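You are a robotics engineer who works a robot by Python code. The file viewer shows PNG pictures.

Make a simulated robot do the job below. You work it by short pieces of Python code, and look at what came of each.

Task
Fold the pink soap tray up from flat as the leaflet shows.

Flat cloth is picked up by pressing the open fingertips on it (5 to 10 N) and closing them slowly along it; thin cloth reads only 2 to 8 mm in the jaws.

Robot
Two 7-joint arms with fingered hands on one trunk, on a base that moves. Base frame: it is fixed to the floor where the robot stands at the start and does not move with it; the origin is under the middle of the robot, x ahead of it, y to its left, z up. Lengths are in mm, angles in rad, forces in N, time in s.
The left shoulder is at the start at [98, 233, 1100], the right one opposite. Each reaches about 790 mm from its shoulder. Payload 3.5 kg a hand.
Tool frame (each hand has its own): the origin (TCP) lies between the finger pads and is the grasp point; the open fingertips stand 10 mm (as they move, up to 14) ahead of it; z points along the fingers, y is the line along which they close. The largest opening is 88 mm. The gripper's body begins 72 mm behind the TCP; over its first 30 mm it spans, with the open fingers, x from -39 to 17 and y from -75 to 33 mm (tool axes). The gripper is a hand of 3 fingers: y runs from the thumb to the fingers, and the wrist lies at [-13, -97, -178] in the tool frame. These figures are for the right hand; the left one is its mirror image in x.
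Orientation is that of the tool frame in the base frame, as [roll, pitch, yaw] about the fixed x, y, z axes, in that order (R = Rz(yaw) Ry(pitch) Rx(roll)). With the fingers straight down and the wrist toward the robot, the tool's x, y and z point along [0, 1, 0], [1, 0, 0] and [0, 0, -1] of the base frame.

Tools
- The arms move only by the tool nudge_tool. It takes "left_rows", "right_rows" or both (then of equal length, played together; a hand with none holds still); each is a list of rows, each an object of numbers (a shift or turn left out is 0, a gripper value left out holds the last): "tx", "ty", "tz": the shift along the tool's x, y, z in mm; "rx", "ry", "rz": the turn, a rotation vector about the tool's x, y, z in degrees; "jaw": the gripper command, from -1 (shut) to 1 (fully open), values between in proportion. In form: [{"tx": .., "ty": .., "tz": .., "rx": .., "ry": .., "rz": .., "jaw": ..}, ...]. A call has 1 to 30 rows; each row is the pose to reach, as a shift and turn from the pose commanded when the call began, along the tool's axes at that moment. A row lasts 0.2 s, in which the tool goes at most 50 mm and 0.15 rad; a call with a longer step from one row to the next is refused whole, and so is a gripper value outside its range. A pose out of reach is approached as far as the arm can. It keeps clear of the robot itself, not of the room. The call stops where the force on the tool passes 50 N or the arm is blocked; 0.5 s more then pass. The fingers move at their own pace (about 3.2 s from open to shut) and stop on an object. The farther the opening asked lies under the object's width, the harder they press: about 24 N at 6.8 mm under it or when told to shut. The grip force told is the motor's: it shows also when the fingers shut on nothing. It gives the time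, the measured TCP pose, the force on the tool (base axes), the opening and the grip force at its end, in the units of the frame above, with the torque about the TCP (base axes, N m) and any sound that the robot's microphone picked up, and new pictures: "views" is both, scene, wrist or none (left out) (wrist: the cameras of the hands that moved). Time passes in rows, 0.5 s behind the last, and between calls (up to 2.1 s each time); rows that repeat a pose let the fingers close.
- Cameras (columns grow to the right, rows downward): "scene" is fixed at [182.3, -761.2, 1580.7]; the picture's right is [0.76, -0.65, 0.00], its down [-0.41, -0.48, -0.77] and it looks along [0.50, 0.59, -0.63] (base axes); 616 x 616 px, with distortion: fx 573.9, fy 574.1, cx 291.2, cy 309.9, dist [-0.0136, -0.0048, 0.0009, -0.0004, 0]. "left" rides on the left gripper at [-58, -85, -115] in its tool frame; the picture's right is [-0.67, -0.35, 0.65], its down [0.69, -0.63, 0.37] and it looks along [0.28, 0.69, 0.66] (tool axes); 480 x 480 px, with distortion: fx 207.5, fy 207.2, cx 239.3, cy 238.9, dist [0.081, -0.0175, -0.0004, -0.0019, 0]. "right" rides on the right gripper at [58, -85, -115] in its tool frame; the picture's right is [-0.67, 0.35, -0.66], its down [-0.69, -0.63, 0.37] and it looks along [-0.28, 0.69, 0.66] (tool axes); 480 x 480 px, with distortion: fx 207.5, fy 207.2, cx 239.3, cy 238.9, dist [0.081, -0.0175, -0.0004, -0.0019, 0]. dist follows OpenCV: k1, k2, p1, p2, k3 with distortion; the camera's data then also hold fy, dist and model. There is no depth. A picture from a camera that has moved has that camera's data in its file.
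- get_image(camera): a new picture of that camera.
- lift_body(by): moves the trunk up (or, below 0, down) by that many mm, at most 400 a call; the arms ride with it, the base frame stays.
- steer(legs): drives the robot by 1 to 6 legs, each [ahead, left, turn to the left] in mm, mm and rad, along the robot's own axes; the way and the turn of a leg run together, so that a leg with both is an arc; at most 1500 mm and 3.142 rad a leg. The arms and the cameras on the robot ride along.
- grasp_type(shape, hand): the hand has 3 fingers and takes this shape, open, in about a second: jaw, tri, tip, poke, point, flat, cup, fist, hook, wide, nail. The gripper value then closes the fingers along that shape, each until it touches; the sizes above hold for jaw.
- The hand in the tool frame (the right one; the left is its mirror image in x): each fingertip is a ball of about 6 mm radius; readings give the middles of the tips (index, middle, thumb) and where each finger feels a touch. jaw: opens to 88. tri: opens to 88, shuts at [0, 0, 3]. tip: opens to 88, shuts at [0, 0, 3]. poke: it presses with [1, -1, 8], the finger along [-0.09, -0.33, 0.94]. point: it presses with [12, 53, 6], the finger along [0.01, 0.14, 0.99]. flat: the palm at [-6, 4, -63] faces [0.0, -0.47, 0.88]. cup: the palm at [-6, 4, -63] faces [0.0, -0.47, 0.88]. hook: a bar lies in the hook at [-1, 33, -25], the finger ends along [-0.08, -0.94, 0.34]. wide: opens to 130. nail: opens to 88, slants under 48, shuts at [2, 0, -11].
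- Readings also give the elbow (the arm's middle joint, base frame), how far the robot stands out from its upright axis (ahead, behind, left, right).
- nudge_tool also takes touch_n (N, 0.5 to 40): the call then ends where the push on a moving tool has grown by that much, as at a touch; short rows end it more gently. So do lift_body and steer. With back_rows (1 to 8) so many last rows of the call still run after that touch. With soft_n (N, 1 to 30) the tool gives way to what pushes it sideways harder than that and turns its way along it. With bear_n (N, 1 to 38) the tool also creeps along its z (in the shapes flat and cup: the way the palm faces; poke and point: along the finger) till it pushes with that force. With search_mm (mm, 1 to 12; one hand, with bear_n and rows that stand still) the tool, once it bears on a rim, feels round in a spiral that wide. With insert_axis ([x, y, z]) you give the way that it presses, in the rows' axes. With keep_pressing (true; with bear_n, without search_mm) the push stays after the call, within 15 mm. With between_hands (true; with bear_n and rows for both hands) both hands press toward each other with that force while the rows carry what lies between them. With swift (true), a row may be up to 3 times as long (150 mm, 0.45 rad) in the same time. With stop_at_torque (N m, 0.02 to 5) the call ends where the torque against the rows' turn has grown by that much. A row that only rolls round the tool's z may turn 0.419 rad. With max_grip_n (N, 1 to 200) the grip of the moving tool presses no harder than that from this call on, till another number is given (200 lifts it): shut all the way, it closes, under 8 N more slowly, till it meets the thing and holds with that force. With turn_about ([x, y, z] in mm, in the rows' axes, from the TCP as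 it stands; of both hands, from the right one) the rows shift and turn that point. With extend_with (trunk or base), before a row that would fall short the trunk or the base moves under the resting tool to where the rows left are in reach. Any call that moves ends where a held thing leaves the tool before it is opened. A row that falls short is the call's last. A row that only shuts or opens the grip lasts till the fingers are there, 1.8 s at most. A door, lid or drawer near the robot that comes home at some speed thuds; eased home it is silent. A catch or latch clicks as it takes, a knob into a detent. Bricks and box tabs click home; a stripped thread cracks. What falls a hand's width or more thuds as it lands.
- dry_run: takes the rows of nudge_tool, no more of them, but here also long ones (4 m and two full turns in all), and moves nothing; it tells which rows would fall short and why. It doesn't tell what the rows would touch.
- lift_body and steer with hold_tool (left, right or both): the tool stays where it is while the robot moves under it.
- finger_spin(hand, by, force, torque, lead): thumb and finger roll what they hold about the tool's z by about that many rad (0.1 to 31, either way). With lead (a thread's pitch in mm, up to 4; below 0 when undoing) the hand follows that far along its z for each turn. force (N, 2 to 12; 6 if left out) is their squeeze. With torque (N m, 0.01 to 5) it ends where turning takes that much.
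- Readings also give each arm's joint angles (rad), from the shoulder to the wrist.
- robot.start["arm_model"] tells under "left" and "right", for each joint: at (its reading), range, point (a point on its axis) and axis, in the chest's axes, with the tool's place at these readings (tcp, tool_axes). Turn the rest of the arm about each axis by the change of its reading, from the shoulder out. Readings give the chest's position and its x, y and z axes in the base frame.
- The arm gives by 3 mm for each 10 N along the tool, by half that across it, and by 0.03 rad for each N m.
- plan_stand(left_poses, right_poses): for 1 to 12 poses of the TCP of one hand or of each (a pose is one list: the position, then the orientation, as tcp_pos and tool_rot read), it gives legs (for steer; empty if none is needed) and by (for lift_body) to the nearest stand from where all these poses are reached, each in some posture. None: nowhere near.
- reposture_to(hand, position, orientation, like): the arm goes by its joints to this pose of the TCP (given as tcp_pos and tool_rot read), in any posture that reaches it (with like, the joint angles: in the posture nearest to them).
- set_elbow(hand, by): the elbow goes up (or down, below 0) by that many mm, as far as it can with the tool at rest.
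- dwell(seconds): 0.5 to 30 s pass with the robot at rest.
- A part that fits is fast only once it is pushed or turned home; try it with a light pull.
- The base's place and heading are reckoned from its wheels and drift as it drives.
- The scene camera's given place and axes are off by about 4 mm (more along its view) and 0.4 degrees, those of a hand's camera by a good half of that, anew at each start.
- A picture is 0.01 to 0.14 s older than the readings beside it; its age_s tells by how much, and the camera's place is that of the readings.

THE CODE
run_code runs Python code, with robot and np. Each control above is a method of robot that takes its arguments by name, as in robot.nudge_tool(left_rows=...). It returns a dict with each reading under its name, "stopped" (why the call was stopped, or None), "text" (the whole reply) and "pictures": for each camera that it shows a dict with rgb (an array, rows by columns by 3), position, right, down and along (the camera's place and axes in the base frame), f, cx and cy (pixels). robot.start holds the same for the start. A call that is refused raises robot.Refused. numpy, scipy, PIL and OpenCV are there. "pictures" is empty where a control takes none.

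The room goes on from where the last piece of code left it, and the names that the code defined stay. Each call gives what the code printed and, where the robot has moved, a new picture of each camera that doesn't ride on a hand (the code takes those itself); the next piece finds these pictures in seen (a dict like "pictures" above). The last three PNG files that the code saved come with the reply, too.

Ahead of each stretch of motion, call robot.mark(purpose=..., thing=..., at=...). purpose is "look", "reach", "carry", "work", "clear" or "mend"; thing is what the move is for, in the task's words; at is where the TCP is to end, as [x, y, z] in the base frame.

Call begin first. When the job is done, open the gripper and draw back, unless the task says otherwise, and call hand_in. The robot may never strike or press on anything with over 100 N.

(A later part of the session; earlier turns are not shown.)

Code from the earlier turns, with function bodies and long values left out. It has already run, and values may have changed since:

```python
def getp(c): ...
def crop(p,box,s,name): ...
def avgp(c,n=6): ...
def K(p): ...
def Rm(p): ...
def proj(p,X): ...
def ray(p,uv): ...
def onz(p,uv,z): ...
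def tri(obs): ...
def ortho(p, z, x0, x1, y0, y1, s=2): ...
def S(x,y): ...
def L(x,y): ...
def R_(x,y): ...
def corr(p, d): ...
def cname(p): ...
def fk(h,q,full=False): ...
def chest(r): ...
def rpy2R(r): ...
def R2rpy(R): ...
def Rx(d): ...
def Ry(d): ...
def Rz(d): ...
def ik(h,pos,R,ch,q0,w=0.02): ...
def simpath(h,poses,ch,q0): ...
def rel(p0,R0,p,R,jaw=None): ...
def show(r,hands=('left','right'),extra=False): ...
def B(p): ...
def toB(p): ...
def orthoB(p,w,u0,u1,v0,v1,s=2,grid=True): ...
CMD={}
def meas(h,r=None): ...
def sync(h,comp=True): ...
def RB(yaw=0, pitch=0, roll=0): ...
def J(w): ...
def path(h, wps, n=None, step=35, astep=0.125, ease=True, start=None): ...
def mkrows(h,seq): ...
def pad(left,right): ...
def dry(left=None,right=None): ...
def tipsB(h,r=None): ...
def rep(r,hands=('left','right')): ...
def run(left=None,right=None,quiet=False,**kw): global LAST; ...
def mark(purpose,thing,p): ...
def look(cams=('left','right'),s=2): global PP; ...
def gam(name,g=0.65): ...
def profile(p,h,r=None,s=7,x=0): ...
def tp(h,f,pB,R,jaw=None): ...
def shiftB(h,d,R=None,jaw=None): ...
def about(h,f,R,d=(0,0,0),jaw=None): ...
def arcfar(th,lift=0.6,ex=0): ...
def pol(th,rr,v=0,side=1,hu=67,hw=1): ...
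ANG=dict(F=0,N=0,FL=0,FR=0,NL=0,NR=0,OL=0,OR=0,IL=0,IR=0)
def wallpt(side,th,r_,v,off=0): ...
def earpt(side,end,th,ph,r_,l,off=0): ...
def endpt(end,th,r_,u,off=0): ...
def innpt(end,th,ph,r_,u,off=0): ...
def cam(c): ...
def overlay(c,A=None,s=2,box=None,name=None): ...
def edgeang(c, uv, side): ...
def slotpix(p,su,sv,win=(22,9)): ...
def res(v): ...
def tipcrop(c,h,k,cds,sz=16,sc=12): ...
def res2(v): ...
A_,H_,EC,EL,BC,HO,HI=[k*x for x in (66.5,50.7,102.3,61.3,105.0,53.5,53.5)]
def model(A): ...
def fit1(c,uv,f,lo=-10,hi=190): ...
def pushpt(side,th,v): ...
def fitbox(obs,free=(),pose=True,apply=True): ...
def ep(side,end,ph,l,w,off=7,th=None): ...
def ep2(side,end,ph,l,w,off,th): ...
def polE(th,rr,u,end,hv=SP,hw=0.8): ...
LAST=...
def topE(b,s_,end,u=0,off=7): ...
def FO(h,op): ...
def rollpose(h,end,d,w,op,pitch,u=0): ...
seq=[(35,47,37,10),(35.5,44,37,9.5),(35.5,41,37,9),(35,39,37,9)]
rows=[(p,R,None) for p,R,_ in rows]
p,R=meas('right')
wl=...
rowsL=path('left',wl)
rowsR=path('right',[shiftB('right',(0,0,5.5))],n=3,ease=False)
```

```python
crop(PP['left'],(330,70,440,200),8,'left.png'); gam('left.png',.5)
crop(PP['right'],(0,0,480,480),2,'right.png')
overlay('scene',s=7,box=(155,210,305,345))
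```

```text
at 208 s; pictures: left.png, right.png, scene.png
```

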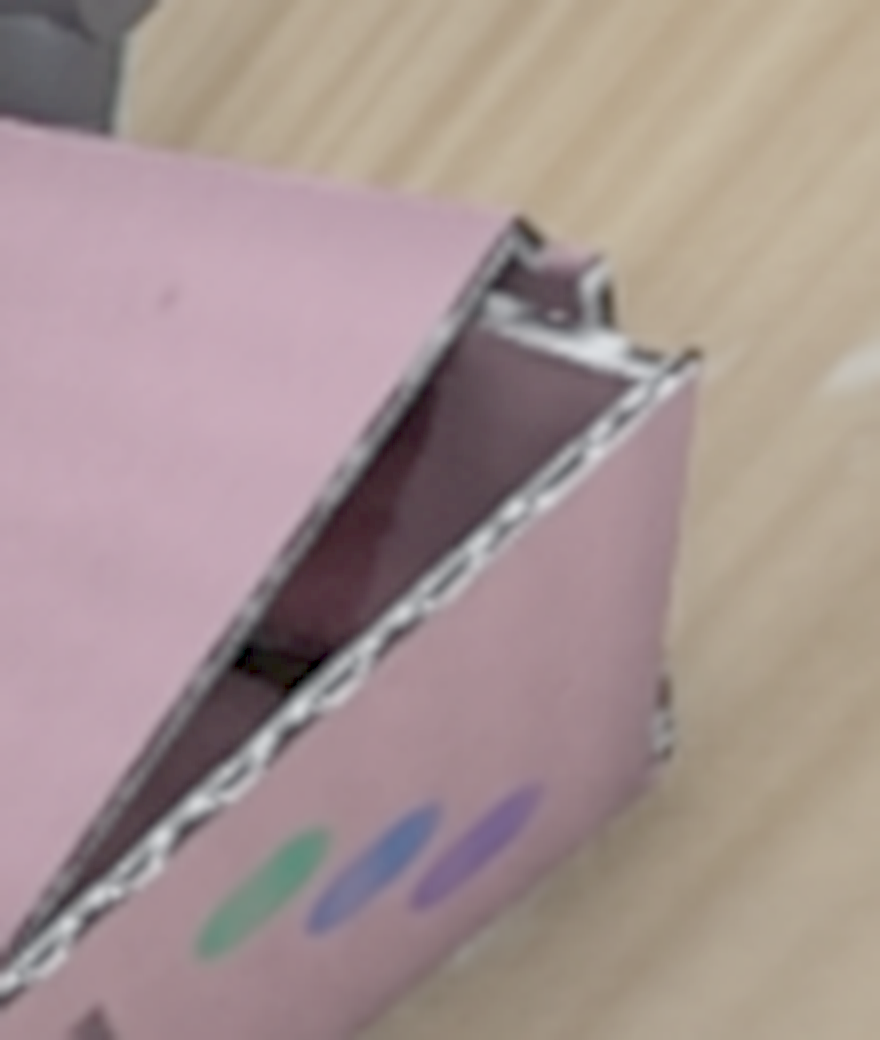

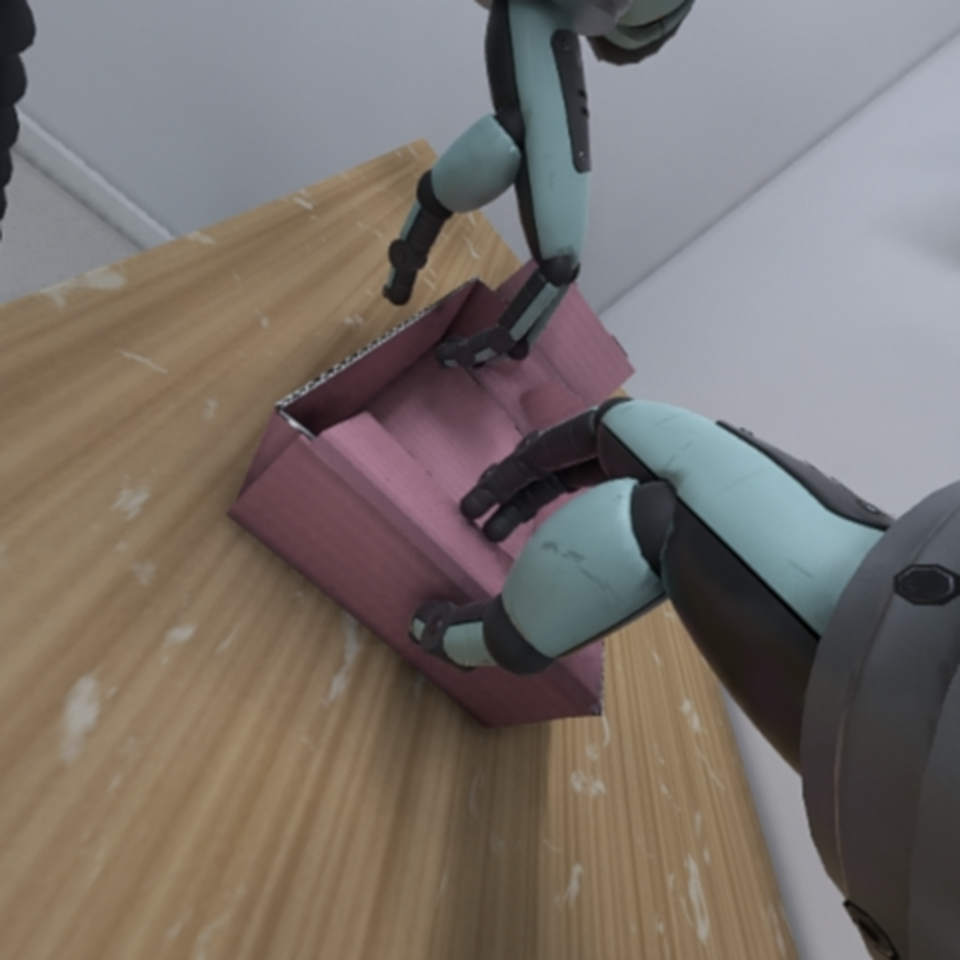

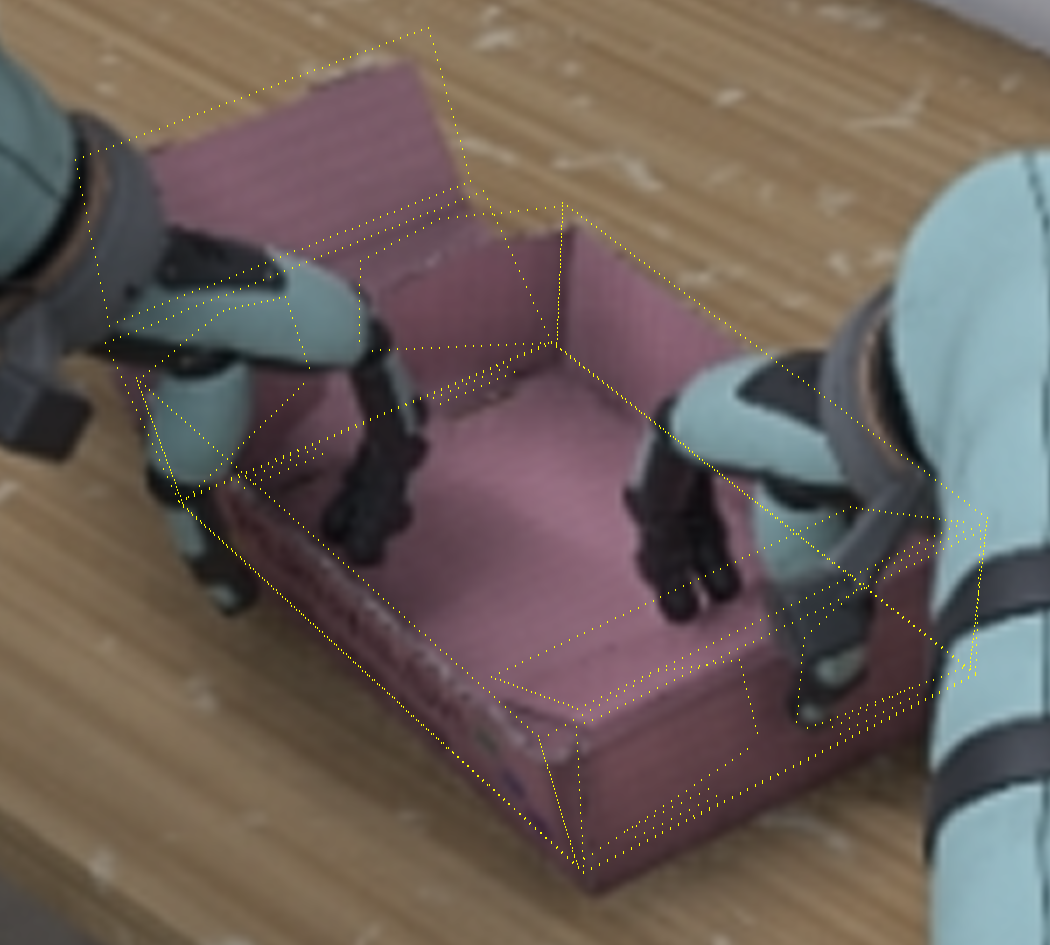

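```python
obs=[('right',(229,514),[-67.4,-107.0,0.5]),('right',(489,728),[67.4,-107.0,0.5]),
('right',(277,406),lambda A:wallpt(-1,A['N'],H_,-EC)),('right',(477,280),lambda A:wallpt(-1,A['N'],H_,EC)),('right',(601,714),lambda A:wallpt(1,A['F'],H_,-EC)),
('scene',(480,675.2),[-67.4,-107.0,0.5]),('scene',(474.3,485.1),lambda A:wallpt(1,A['F'],H_,EC))]
fitbox(obs,free=('N','F'))
print(proj(cam('left'),B(wallpt(-1,ANG['N'],H_,-EC)))*2+1,'obs 835,229.5')
rep(LAST)
ANG['IR']=112
overlay('left',s=4,box=(200,50,440,330)); gam('left.png',.6); overlay('right',s=4,box=(85,115,325,385)); gam('right.png',.6)
```

```text
shift [ 0.18 -7.48 -0.44] {'N': np.float64(78.4), 'F': np.float64(85.3)} res [-1.   0.1  0.3  2.   0.7 -0.7  1.9 -2.8  0.7 -0.9  0.6 -0.3  0.1 -1.9]
[[823.98705294 233.38247951]] obs 835,229.5
t 207.5 stopped: None
  left B [-76.7  22.6  41.9] cmd [-74.9  21.9  41. ] F [0.6, 0.3, 0.3] T [-0.01, 0.02, 0.01] w 24.6 g 0.0 
     tipsB [[-58.1, 17.4, 39.0], [-59.1, 31.9, 38.9], [-96.4, 22.9, 39.0]] q [ 1.58  0.74 -1.24  2.19  1.57 -2.07  2.39] elb [ 555.  330. 1078.]
  right B [ -2.4 -90.9  45.4] cmd [ -0.8 -89.   43.6] F [0.4, -0.5, 1.2] T [-0.01, -0.01, -0.01] w 38.4 g 0.0 
     tipsB [[-7.9, -65.6, 45.2], [6.2, -67.3, 46.6], [-0.9, -116.6, 40.2]] q [ 1.1   0.81 -0.58  1.67  2.13 -1.55 -0.24] elb [ 496. -395.  979.]
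   right_touch : [None, [-6.0, 23.1, 10.5], None]
   left joints allow a turn about the tool's z of : [2.793, -0.524]
   right joints allow a turn about the tool's z of : [2.269, -1.047]
at 208 s; pictures: left.png, right.png
```

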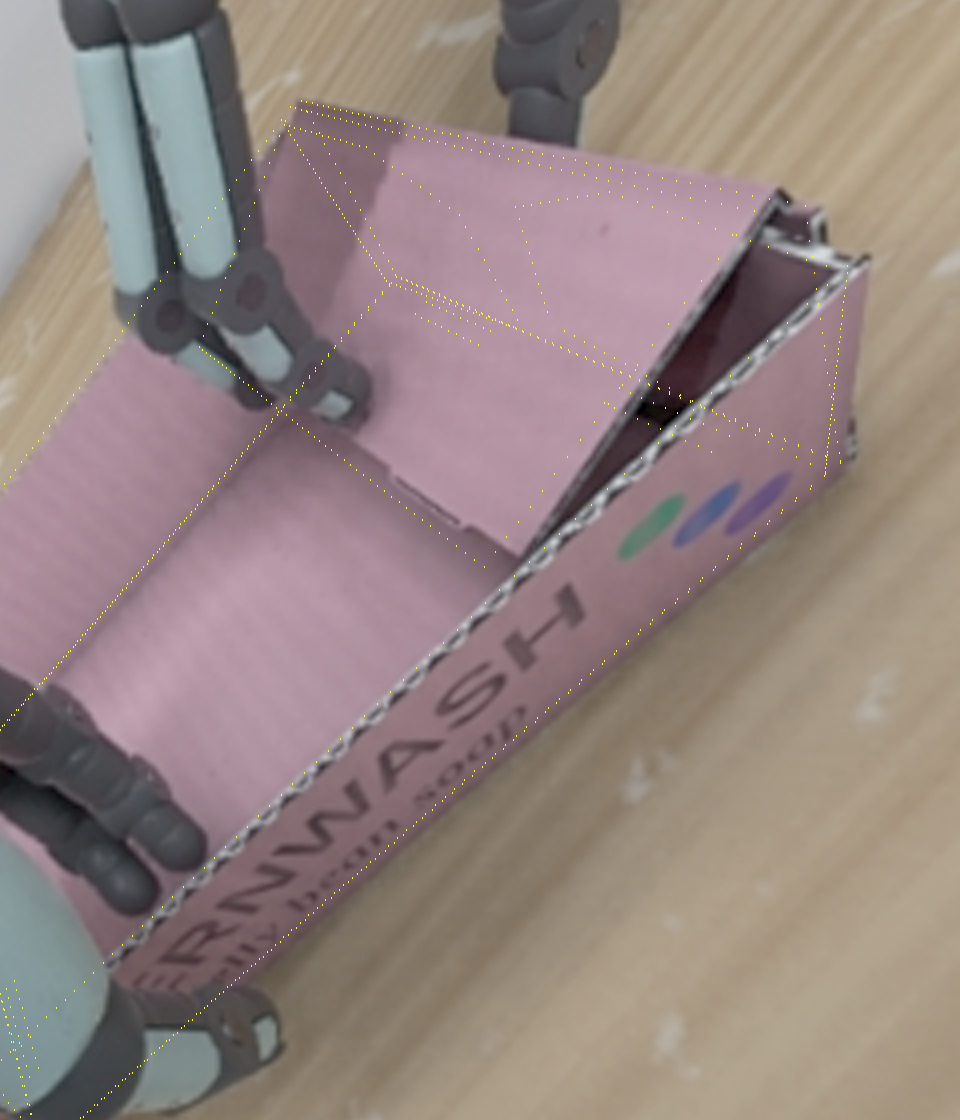

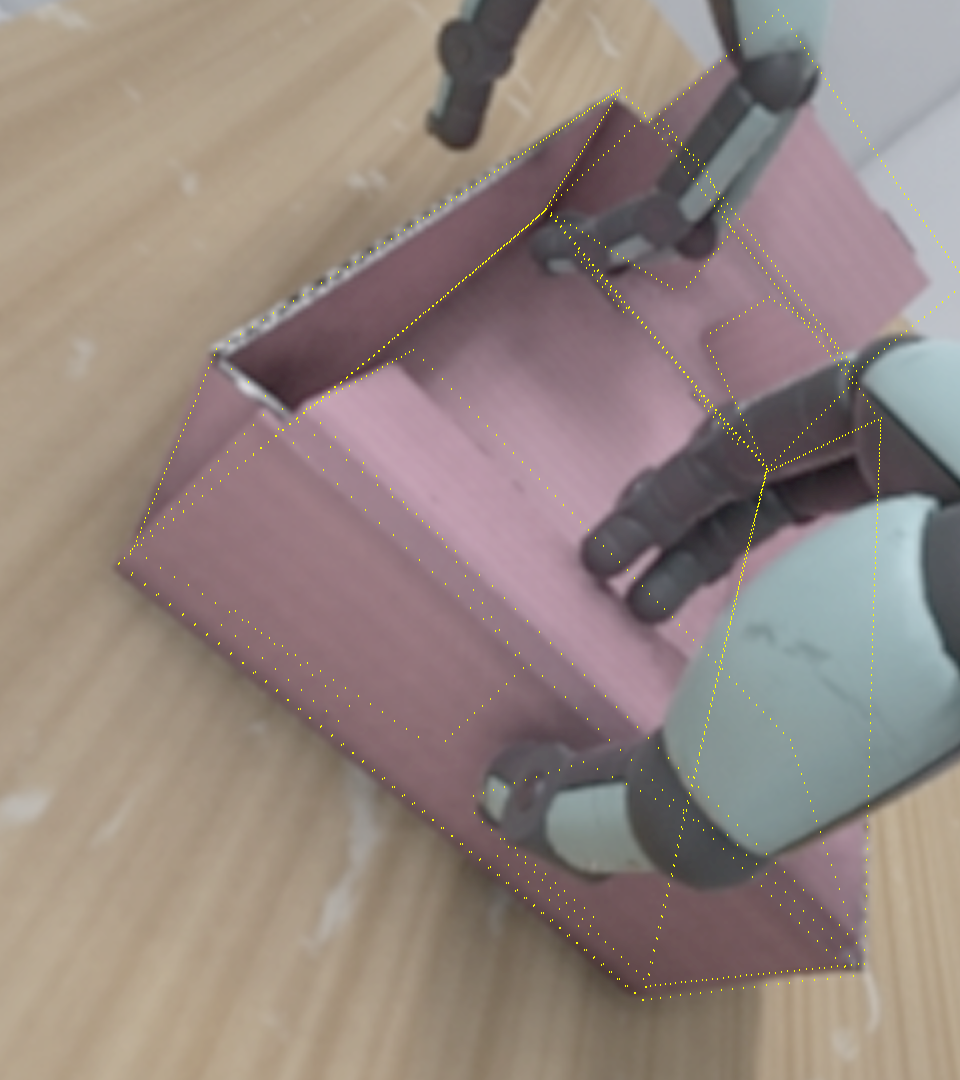

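```python
goal=shiftB('left',(9,0,0))
mark('work','near long wall of the pink soap tray',goal[0])
r=run(left=[shiftB('left',(0,0,0),jaw=-1)],max_grip_n=24)
rows=path('left',[shiftB('left',(0,0,-1.5)),shiftB('left',(9,0,-1.5))],n=8,ease=False)
r=run(left=rows,bear_n=10,keep_pressing=True)
look(())
ANG['N']=90
overlay('left',s=4,box=(200,50,440,330)); gam('left.png',.6); overlay('right',s=4,box=(85,115,325,385)); gam('right.png',.6)
```

```text
t 209.4 stopped: None
  left B [-76.6  22.6  41.9] cmd [-74.9  21.9  41. ] F [0.8, 0.1, 0.8] T [-0.02, -0.03, 0.05] w 0.1 g 24.3 
     tipsB [[-74.4, 18.0, 37.6], [-72.8, 29.2, 39.5], [-82.2, 21.9, 40.1]] q [ 1.58  0.74 -1.24  2.19  1.56 -2.07  2.39] elb [ 555.  330. 1078.]
  right B [ -3.1 -90.3  44.7] cmd [ -0.8 -89.   43.6] F [-0.3, 0.4, 0.4] T [0.06, 0.0, 0.02] w 37.1 g 0.1 
     tipsB [[-8.7, -65.1, 44.5], [5.5, -66.7, 45.9], [-2.3, -114.8, 38.5]] q [ 1.1   0.82 -0.58  1.67  2.13 -1.55 -0.24] elb [ 496. -395.  979.]
   left_mean force : [0.3, -0.2, 0.16]
   left_touch : [[-4.6, 1.2, 3.9], [6.1, 0.3, 2.8], [-1.3, -1.3, 1.9]]
   right_mean force : [0.06, 0.25, 0.94]
   right_touch : [None, [-6.2, 23.6, 10.2], None]
   left joints allow a turn about the tool's z of : [2.793, -0.524]
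t 211.7 stopped: None
  left B [-67.7  22.5  41.1] cmd [-67.5  22.5  38.3] F [-1.3, 0.2, 9.2] T [-0.02, -0.01, 0.02] w 0.1 g 23.7 
     tipsB [[-65.5, 17.9, 36.8], [-65.1, 29.5, 39.5], [-73.3, 21.8, 39.3]] q [ 1.57  0.74 -1.23  2.16  1.54 -2.05  2.34] elb [ 558.  332. 1076.]
  right B [ -3.5 -90.4  44.7] cmd [ -0.8 -89.   43.6] F [0.3, 0.3, -0.6] T [-0.01, -0.01, 0.02] w 37.5 g 0.0 
     tipsB [[-9.1, -65.1, 44.5], [5.5, -65.0, 45.7], [-2.7, -114.8, 38.5]] q [ 1.1   0.81 -0.58  1.67  2.13 -1.55 -0.24] elb [ 497. -397.  977.]
   left_still pressing with : 10
   left_touch : [[-4.9, 0.0, 2.7], [6.5, 0.2, 1.9], [-0.6, -1.1, 2.3]]
   right_touch : [None, [-6.4, 23.6, 9.8], [-0.2, -19.2, 2.8]]
   left joints allow a turn about the tool's z of : [2.793, -0.524]
at 212 s; pictures: scene, left.png, right.png
```

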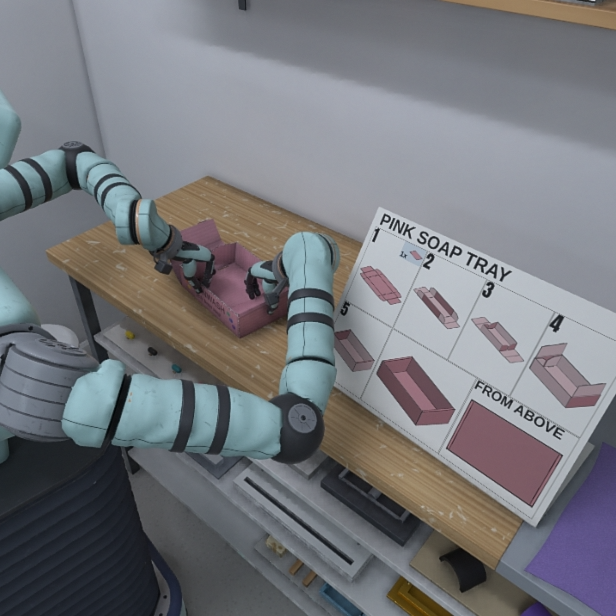

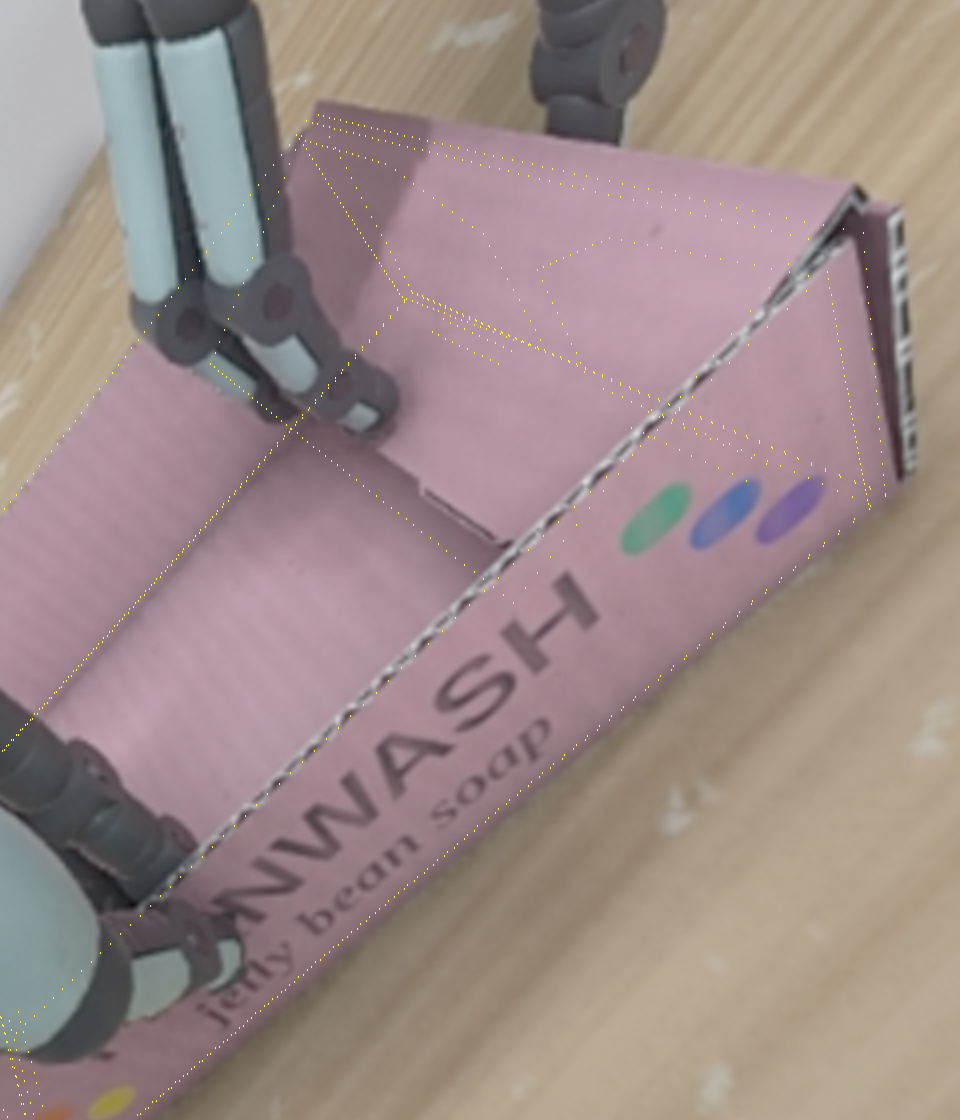

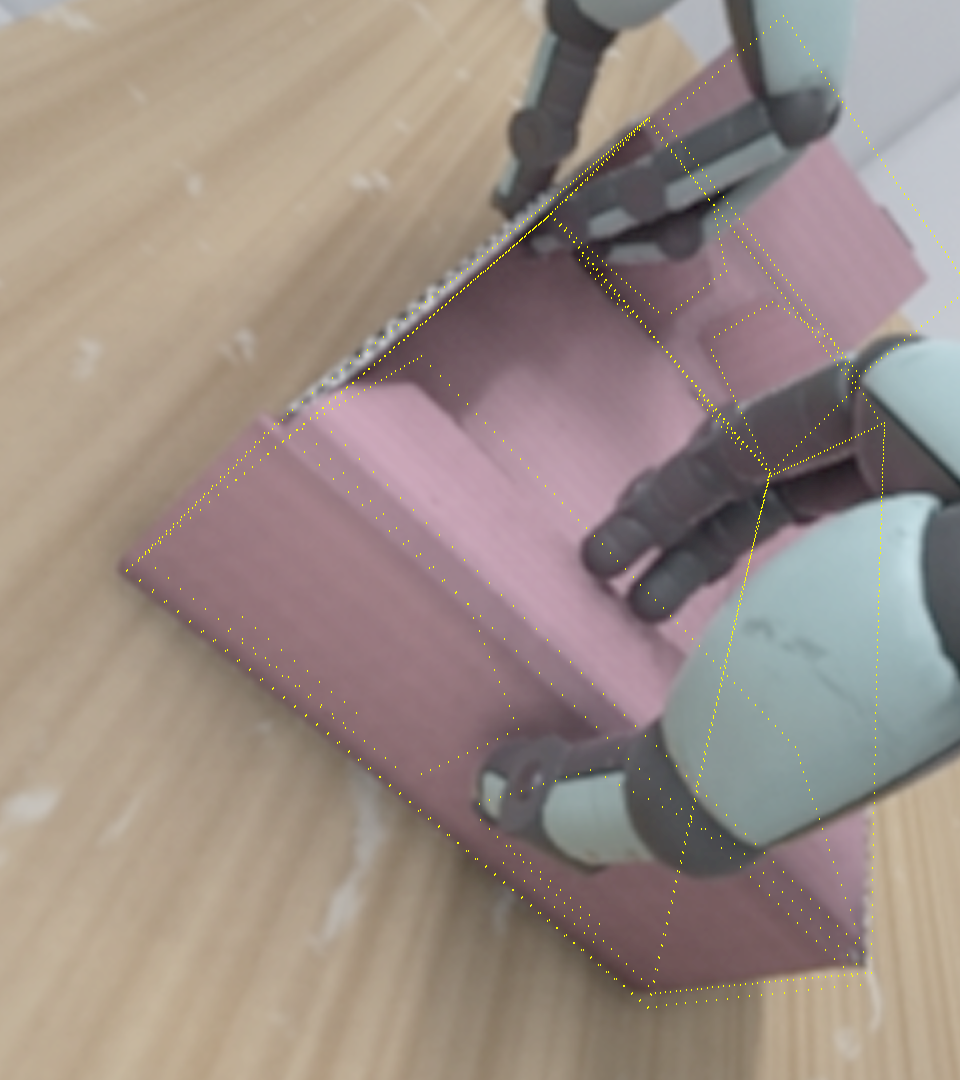

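```python
off=CMD['right'][0]-meas('right')[0]; print(off)
seq=[(40.1,40.5,37,8),(37,35.9,33.7,7),(33.3,32,30,6),(29.7,29.1,26.5,5),(25.8,26.8,22.6,4),(21.8,25.1,18.6,3),(18.3,24,15,2)]
rows=[rollpose('right',-1,*s,u=-1.5) for s in seq]
rows=[(p+off,R,j) for p,R,j in rows]
print([toB(p[0]).round(1).tolist() for p in rows], toB(CMD['right'][0]))
d=dry(right=rows); print(d)
if 'every row' in d:
    mark('work','right inner wall of the pink soap tray',rows[-1][0])
    r=run(right=rows,touch_n=15)
    look(())
    ANG['IR']=165
    overlay('left',s=4,box=(200,50,440,330)); gam('left.png',.6); overlay('right',s=4,box=(85,115,325,385)); gam('right.png',.6)
```

```text
[ 2.81797008  1.27308321 -1.11650971]
[[-0.7, -89.9, 38.9], [-0.7, -91.4, 34.9], [-0.7, -93.2, 31.6], [-0.7, -95.1, 29.3], [-0.7, -97.0, 27.4], [-0.7, -99.0, 26.2], [-0.7, -100.6, 25.4]] [ -0.77216189 -88.95528808  43.58349029]
every row is in reach
t 213.6 stopped: None
  left B [-67.3  22.4  41.2] cmd [-67.5  22.5  38.3] F [0.3, -0.9, 10.1] T [0.0, 0.0, -0.01] w 0.1 g 24.1 
     tipsB [[-65.1, 17.8, 36.9], [-63.5, 30.7, 38.8], [-72.9, 21.7, 39.4]] q [ 1.57  0.74 -1.23  2.16  1.54 -2.05  2.34] elb [ 556.  332. 1073.]
  right B [  -2.8 -101.6   28.1] cmd [  -0.7 -100.6   25.4] F [0.2, 1.9, 2.5] T [0.02, 0.0, 0.03] w 21.3 g 15.6 
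     tipsB [[-7.9, -86.5, 25.7], [6.3, -85.0, 26.1], [-4.2, -113.3, 26.9]] q [ 1.13  0.83 -0.65  1.67  2.09 -1.59 -0.19] elb [ 502. -394.  984.]
   left_still pressing with : 10
   left_touch : [[-4.7, 1.5, 3.3], [9.8, 1.1, 2.3], [-0.6, -1.1, 1.7]]
   right_touch : [[5.3, 12.0, 4.6], [-9.9, 12.7, 3.8], [0.2, -6.8, 1.1]]
   right joints allow a turn about the tool's z of : [2.269, -1.222]
at 214 s; pictures: scene, left.png, right.png
```

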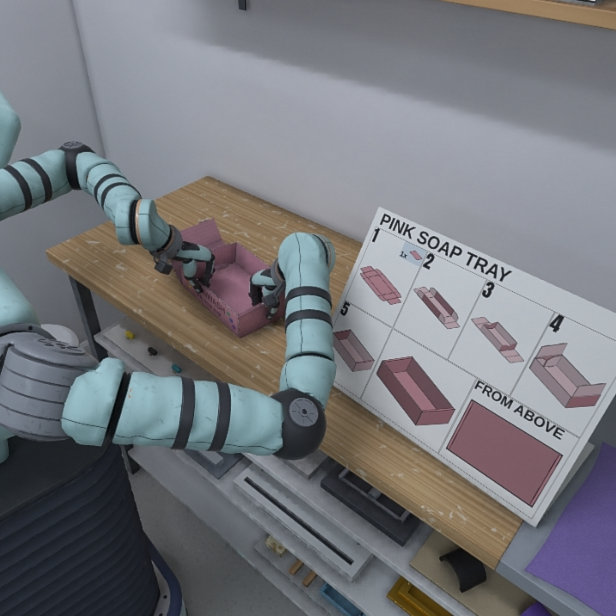

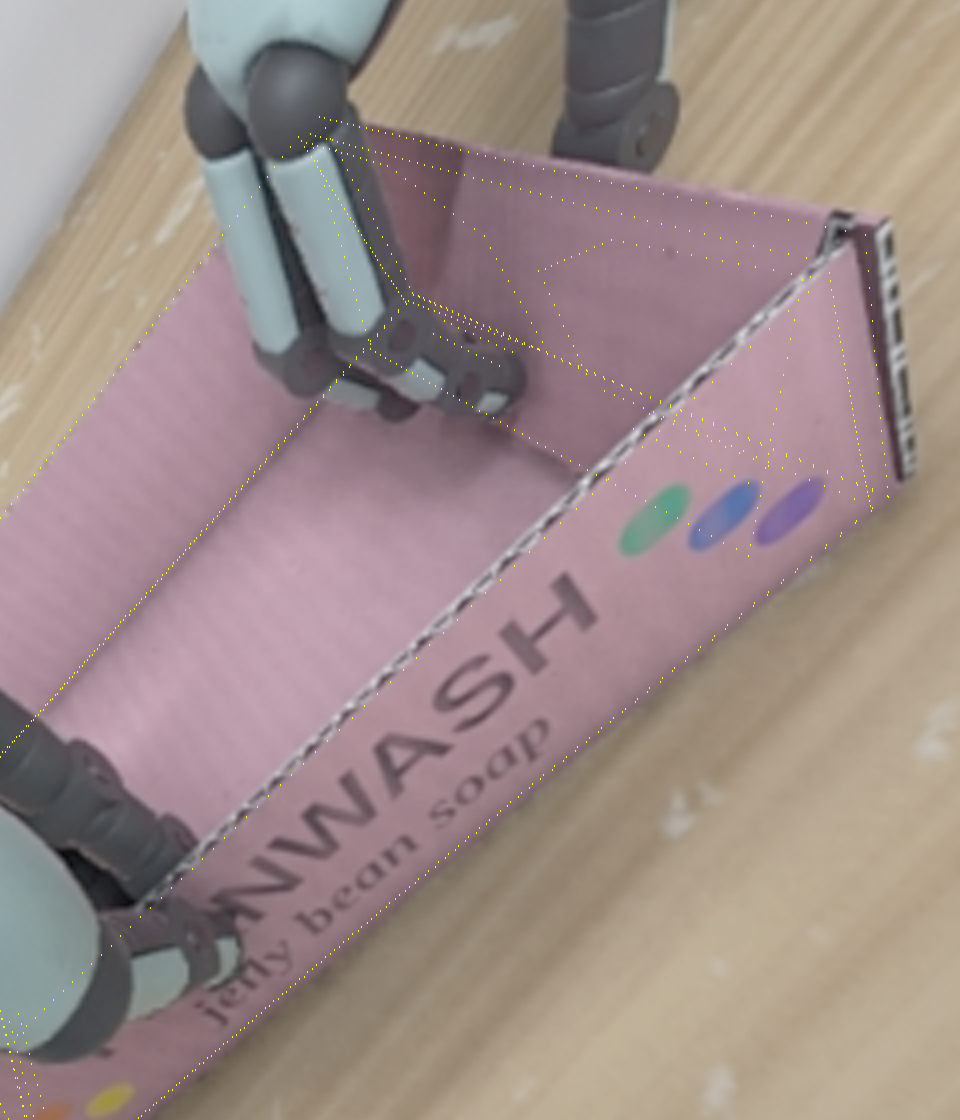

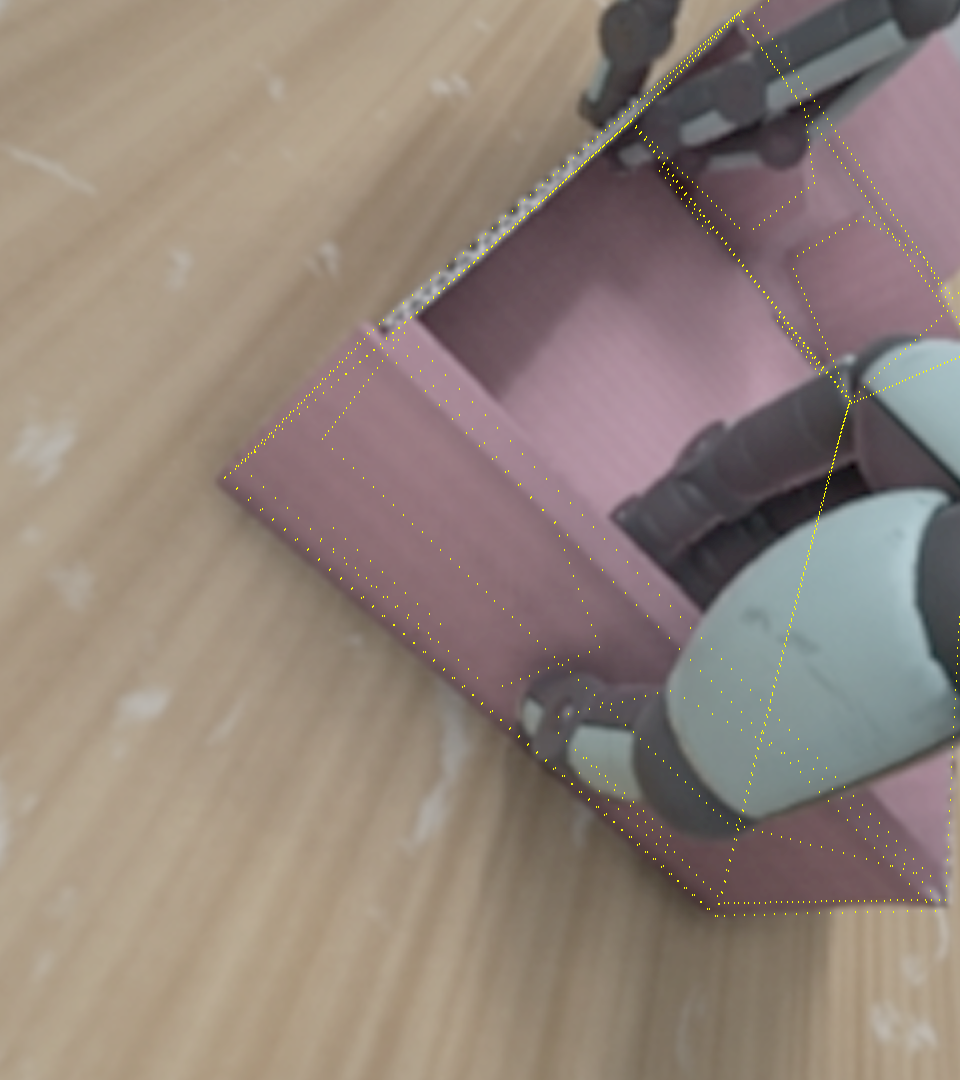

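```python
rows=path('right',[shiftB('right',(0,-3,-2),RB(90,0),-1)],n=3,ease=False)
rows=rows+[rows[-1]]*2
mark('work','right inner wall of the pink soap tray',rows[-1][0])
r=run(right=rows)
look(())
ANG['IR']=178
overlay('left',s=4,box=(200,50,440,330)); gam('left.png',.6); overlay('right',s=4,box=(85,115,325,385)); gam('right.png',.6)
```

```text
t 215.1 stopped: None
  left B [-66.9  22.2  40.5] cmd [-67.5  22.5  38.3] F [0.2, -1.8, 10.8] T [-0.03, -0.02, 0.03] w 0.1 g 23.7 
     tipsB [[-64.0, 15.8, 36.6], [-62.7, 30.3, 37.4], [-72.5, 21.5, 38.7]] q [ 1.57  0.74 -1.23  2.16  1.54 -2.05  2.34] elb [ 556.  332. 1073.]
  right B [  -3.1 -102.6   27.1] cmd [  -0.7 -103.6   23.4] F [1.4, 5.5, 4.6] T [0.09, -0.02, -0.07] w 15.6 g 23.6 
     tipsB [[-9.8, -88.2, 24.3], [5.5, -89.0, 24.4], [-4.4, -111.9, 26.0]] q [ 1.15  0.83 -0.67  1.67  2.09 -1.61 -0.16] elb [ 501. -395.  992.]
   left_mean force : [0.57, -1.67, 10.81]
   left_still pressing with : 10
   left_touch : [[-6.2, -0.5, 4.4], [7.8, -0.2, 1.9], [0.0, -2.2, 2.1]]
   right_mean force : [0.41, 5.54, 4.53]
   right_touch : [[5.7, 10.2, 3.8], [-7.9, 10.7, 5.9], [0.9, -5.7, 0.7]]
   right joints allow a turn about the tool's z of : [2.269, -1.222]
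at 215 s; pictures: scene, left.png, right.png
```

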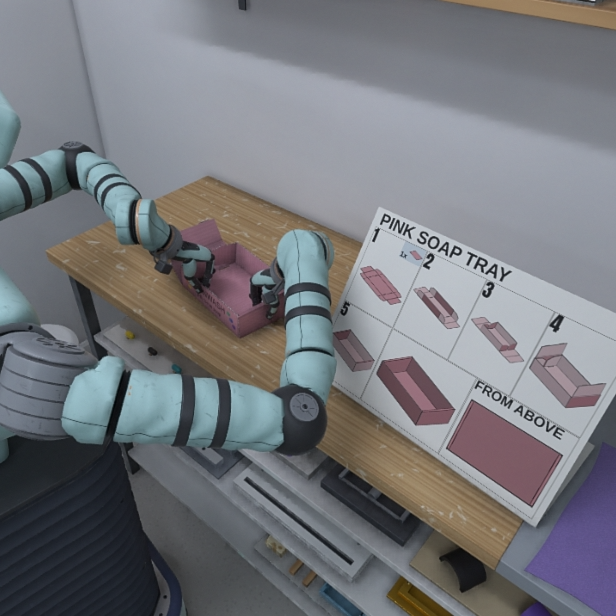

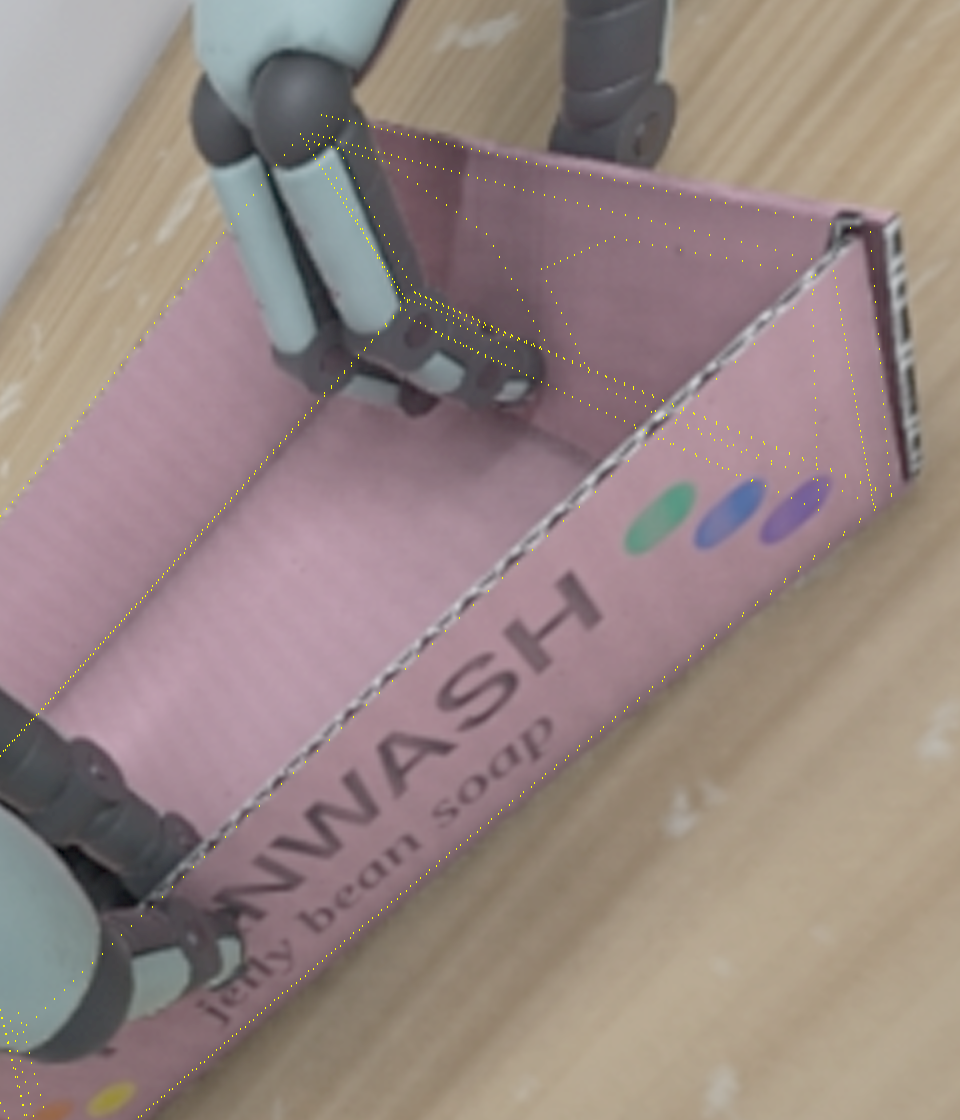

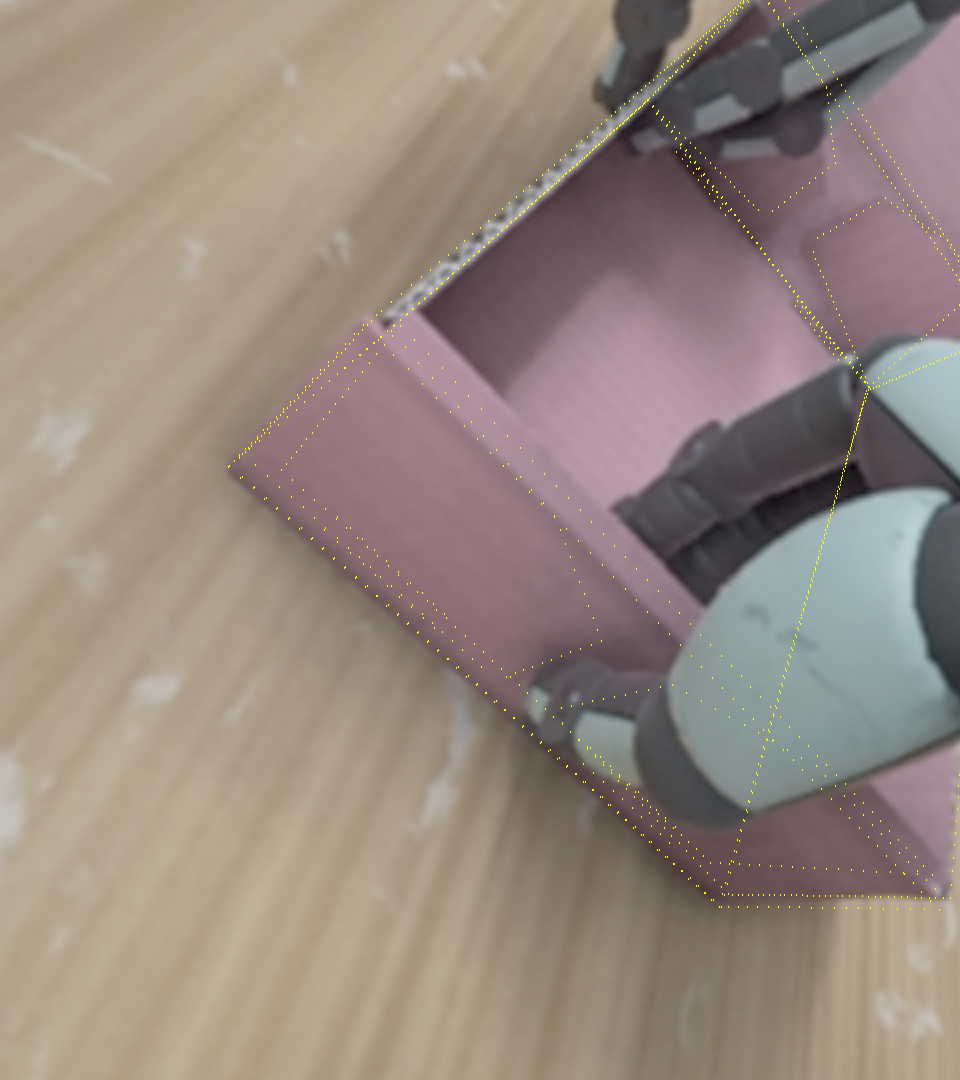

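```python
R=RB(90,0)
rows=[(B([-1.5,-102.3,24]),R,J(19)),(B([-1.5,-101.5,22]),R,J(19)),(B([-1.5,-101,17]),R,J(19)),(B([-1.5,-101,13]),R,J(19)),(B([-1.5,-101.5,12]),R,J(19)),(B([-1.5,-102.5,12.5]),R,-1),(B([-1.5,-103.5,13]),R,-1),(B([-1.5,-104,13.5]),R,-1)]
rows+=[rows[-1]]*3
d=dry(right=rows); print(d)
if 'every row' in d:
    mark('work','right inner wall of the pink soap tray',rows[-1][0])
    r=run(right=rows)
    look(())
    overlay('left',s=4,box=(200,50,440,330)); gam('left.png',.6); overlay('right',s=4,box=(105,115,345,385)); gam('right.png',.6)
```

```text
every row is in reach
t 217.4 stopped: None
  left B [-67.2  22.   40.5] cmd [-67.5  22.5  38.3] F [-1.6, 0.9, 10.5] T [0.0, 0.01, 0.07] w 0.1 g 24.4 
     tipsB [[-64.3, 15.6, 36.6], [-63.0, 30.1, 37.4], [-72.8, 21.3, 38.7]] q [ 1.57  0.74 -1.23  2.16  1.54 -2.05  2.34] elb [ 554.  332. 1073.]
  right B [  -3.5 -107.1   14.4] cmd [  -1.5 -104.    13.5] F [-1.0, -0.9, -1.7] T [0.02, 0.0, 0.01] w 14.4 g 24.0 
     tipsB [[-8.6, -95.9, 12.2], [5.0, -94.3, 11.7], [-3.2, -112.9, 14.2]] q [ 1.12  0.83 -0.67  1.67  2.06 -1.6  -0.18] elb [ 498. -399.  986.]
   left_mean force : [-1.23, 0.74, 10.33]
   left_still pressing with : 10
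   left_touch : [[-5.9, 0.9, 3.6], [7.8, -0.1, 2.0], [-0.4, -1.8, 2.1]]
   right_mean force : [-0.56, -0.41, -1.43]
   right_touch : [[5.2, 7.8, 2.2], [-8.0, 7.8, 1.8], [-0.4, -1.8, -0.5]]
   right joints allow a turn about the tool's z of : [2.094, -1.222]
at 217 s; pictures: scene, left.png, right.png
```

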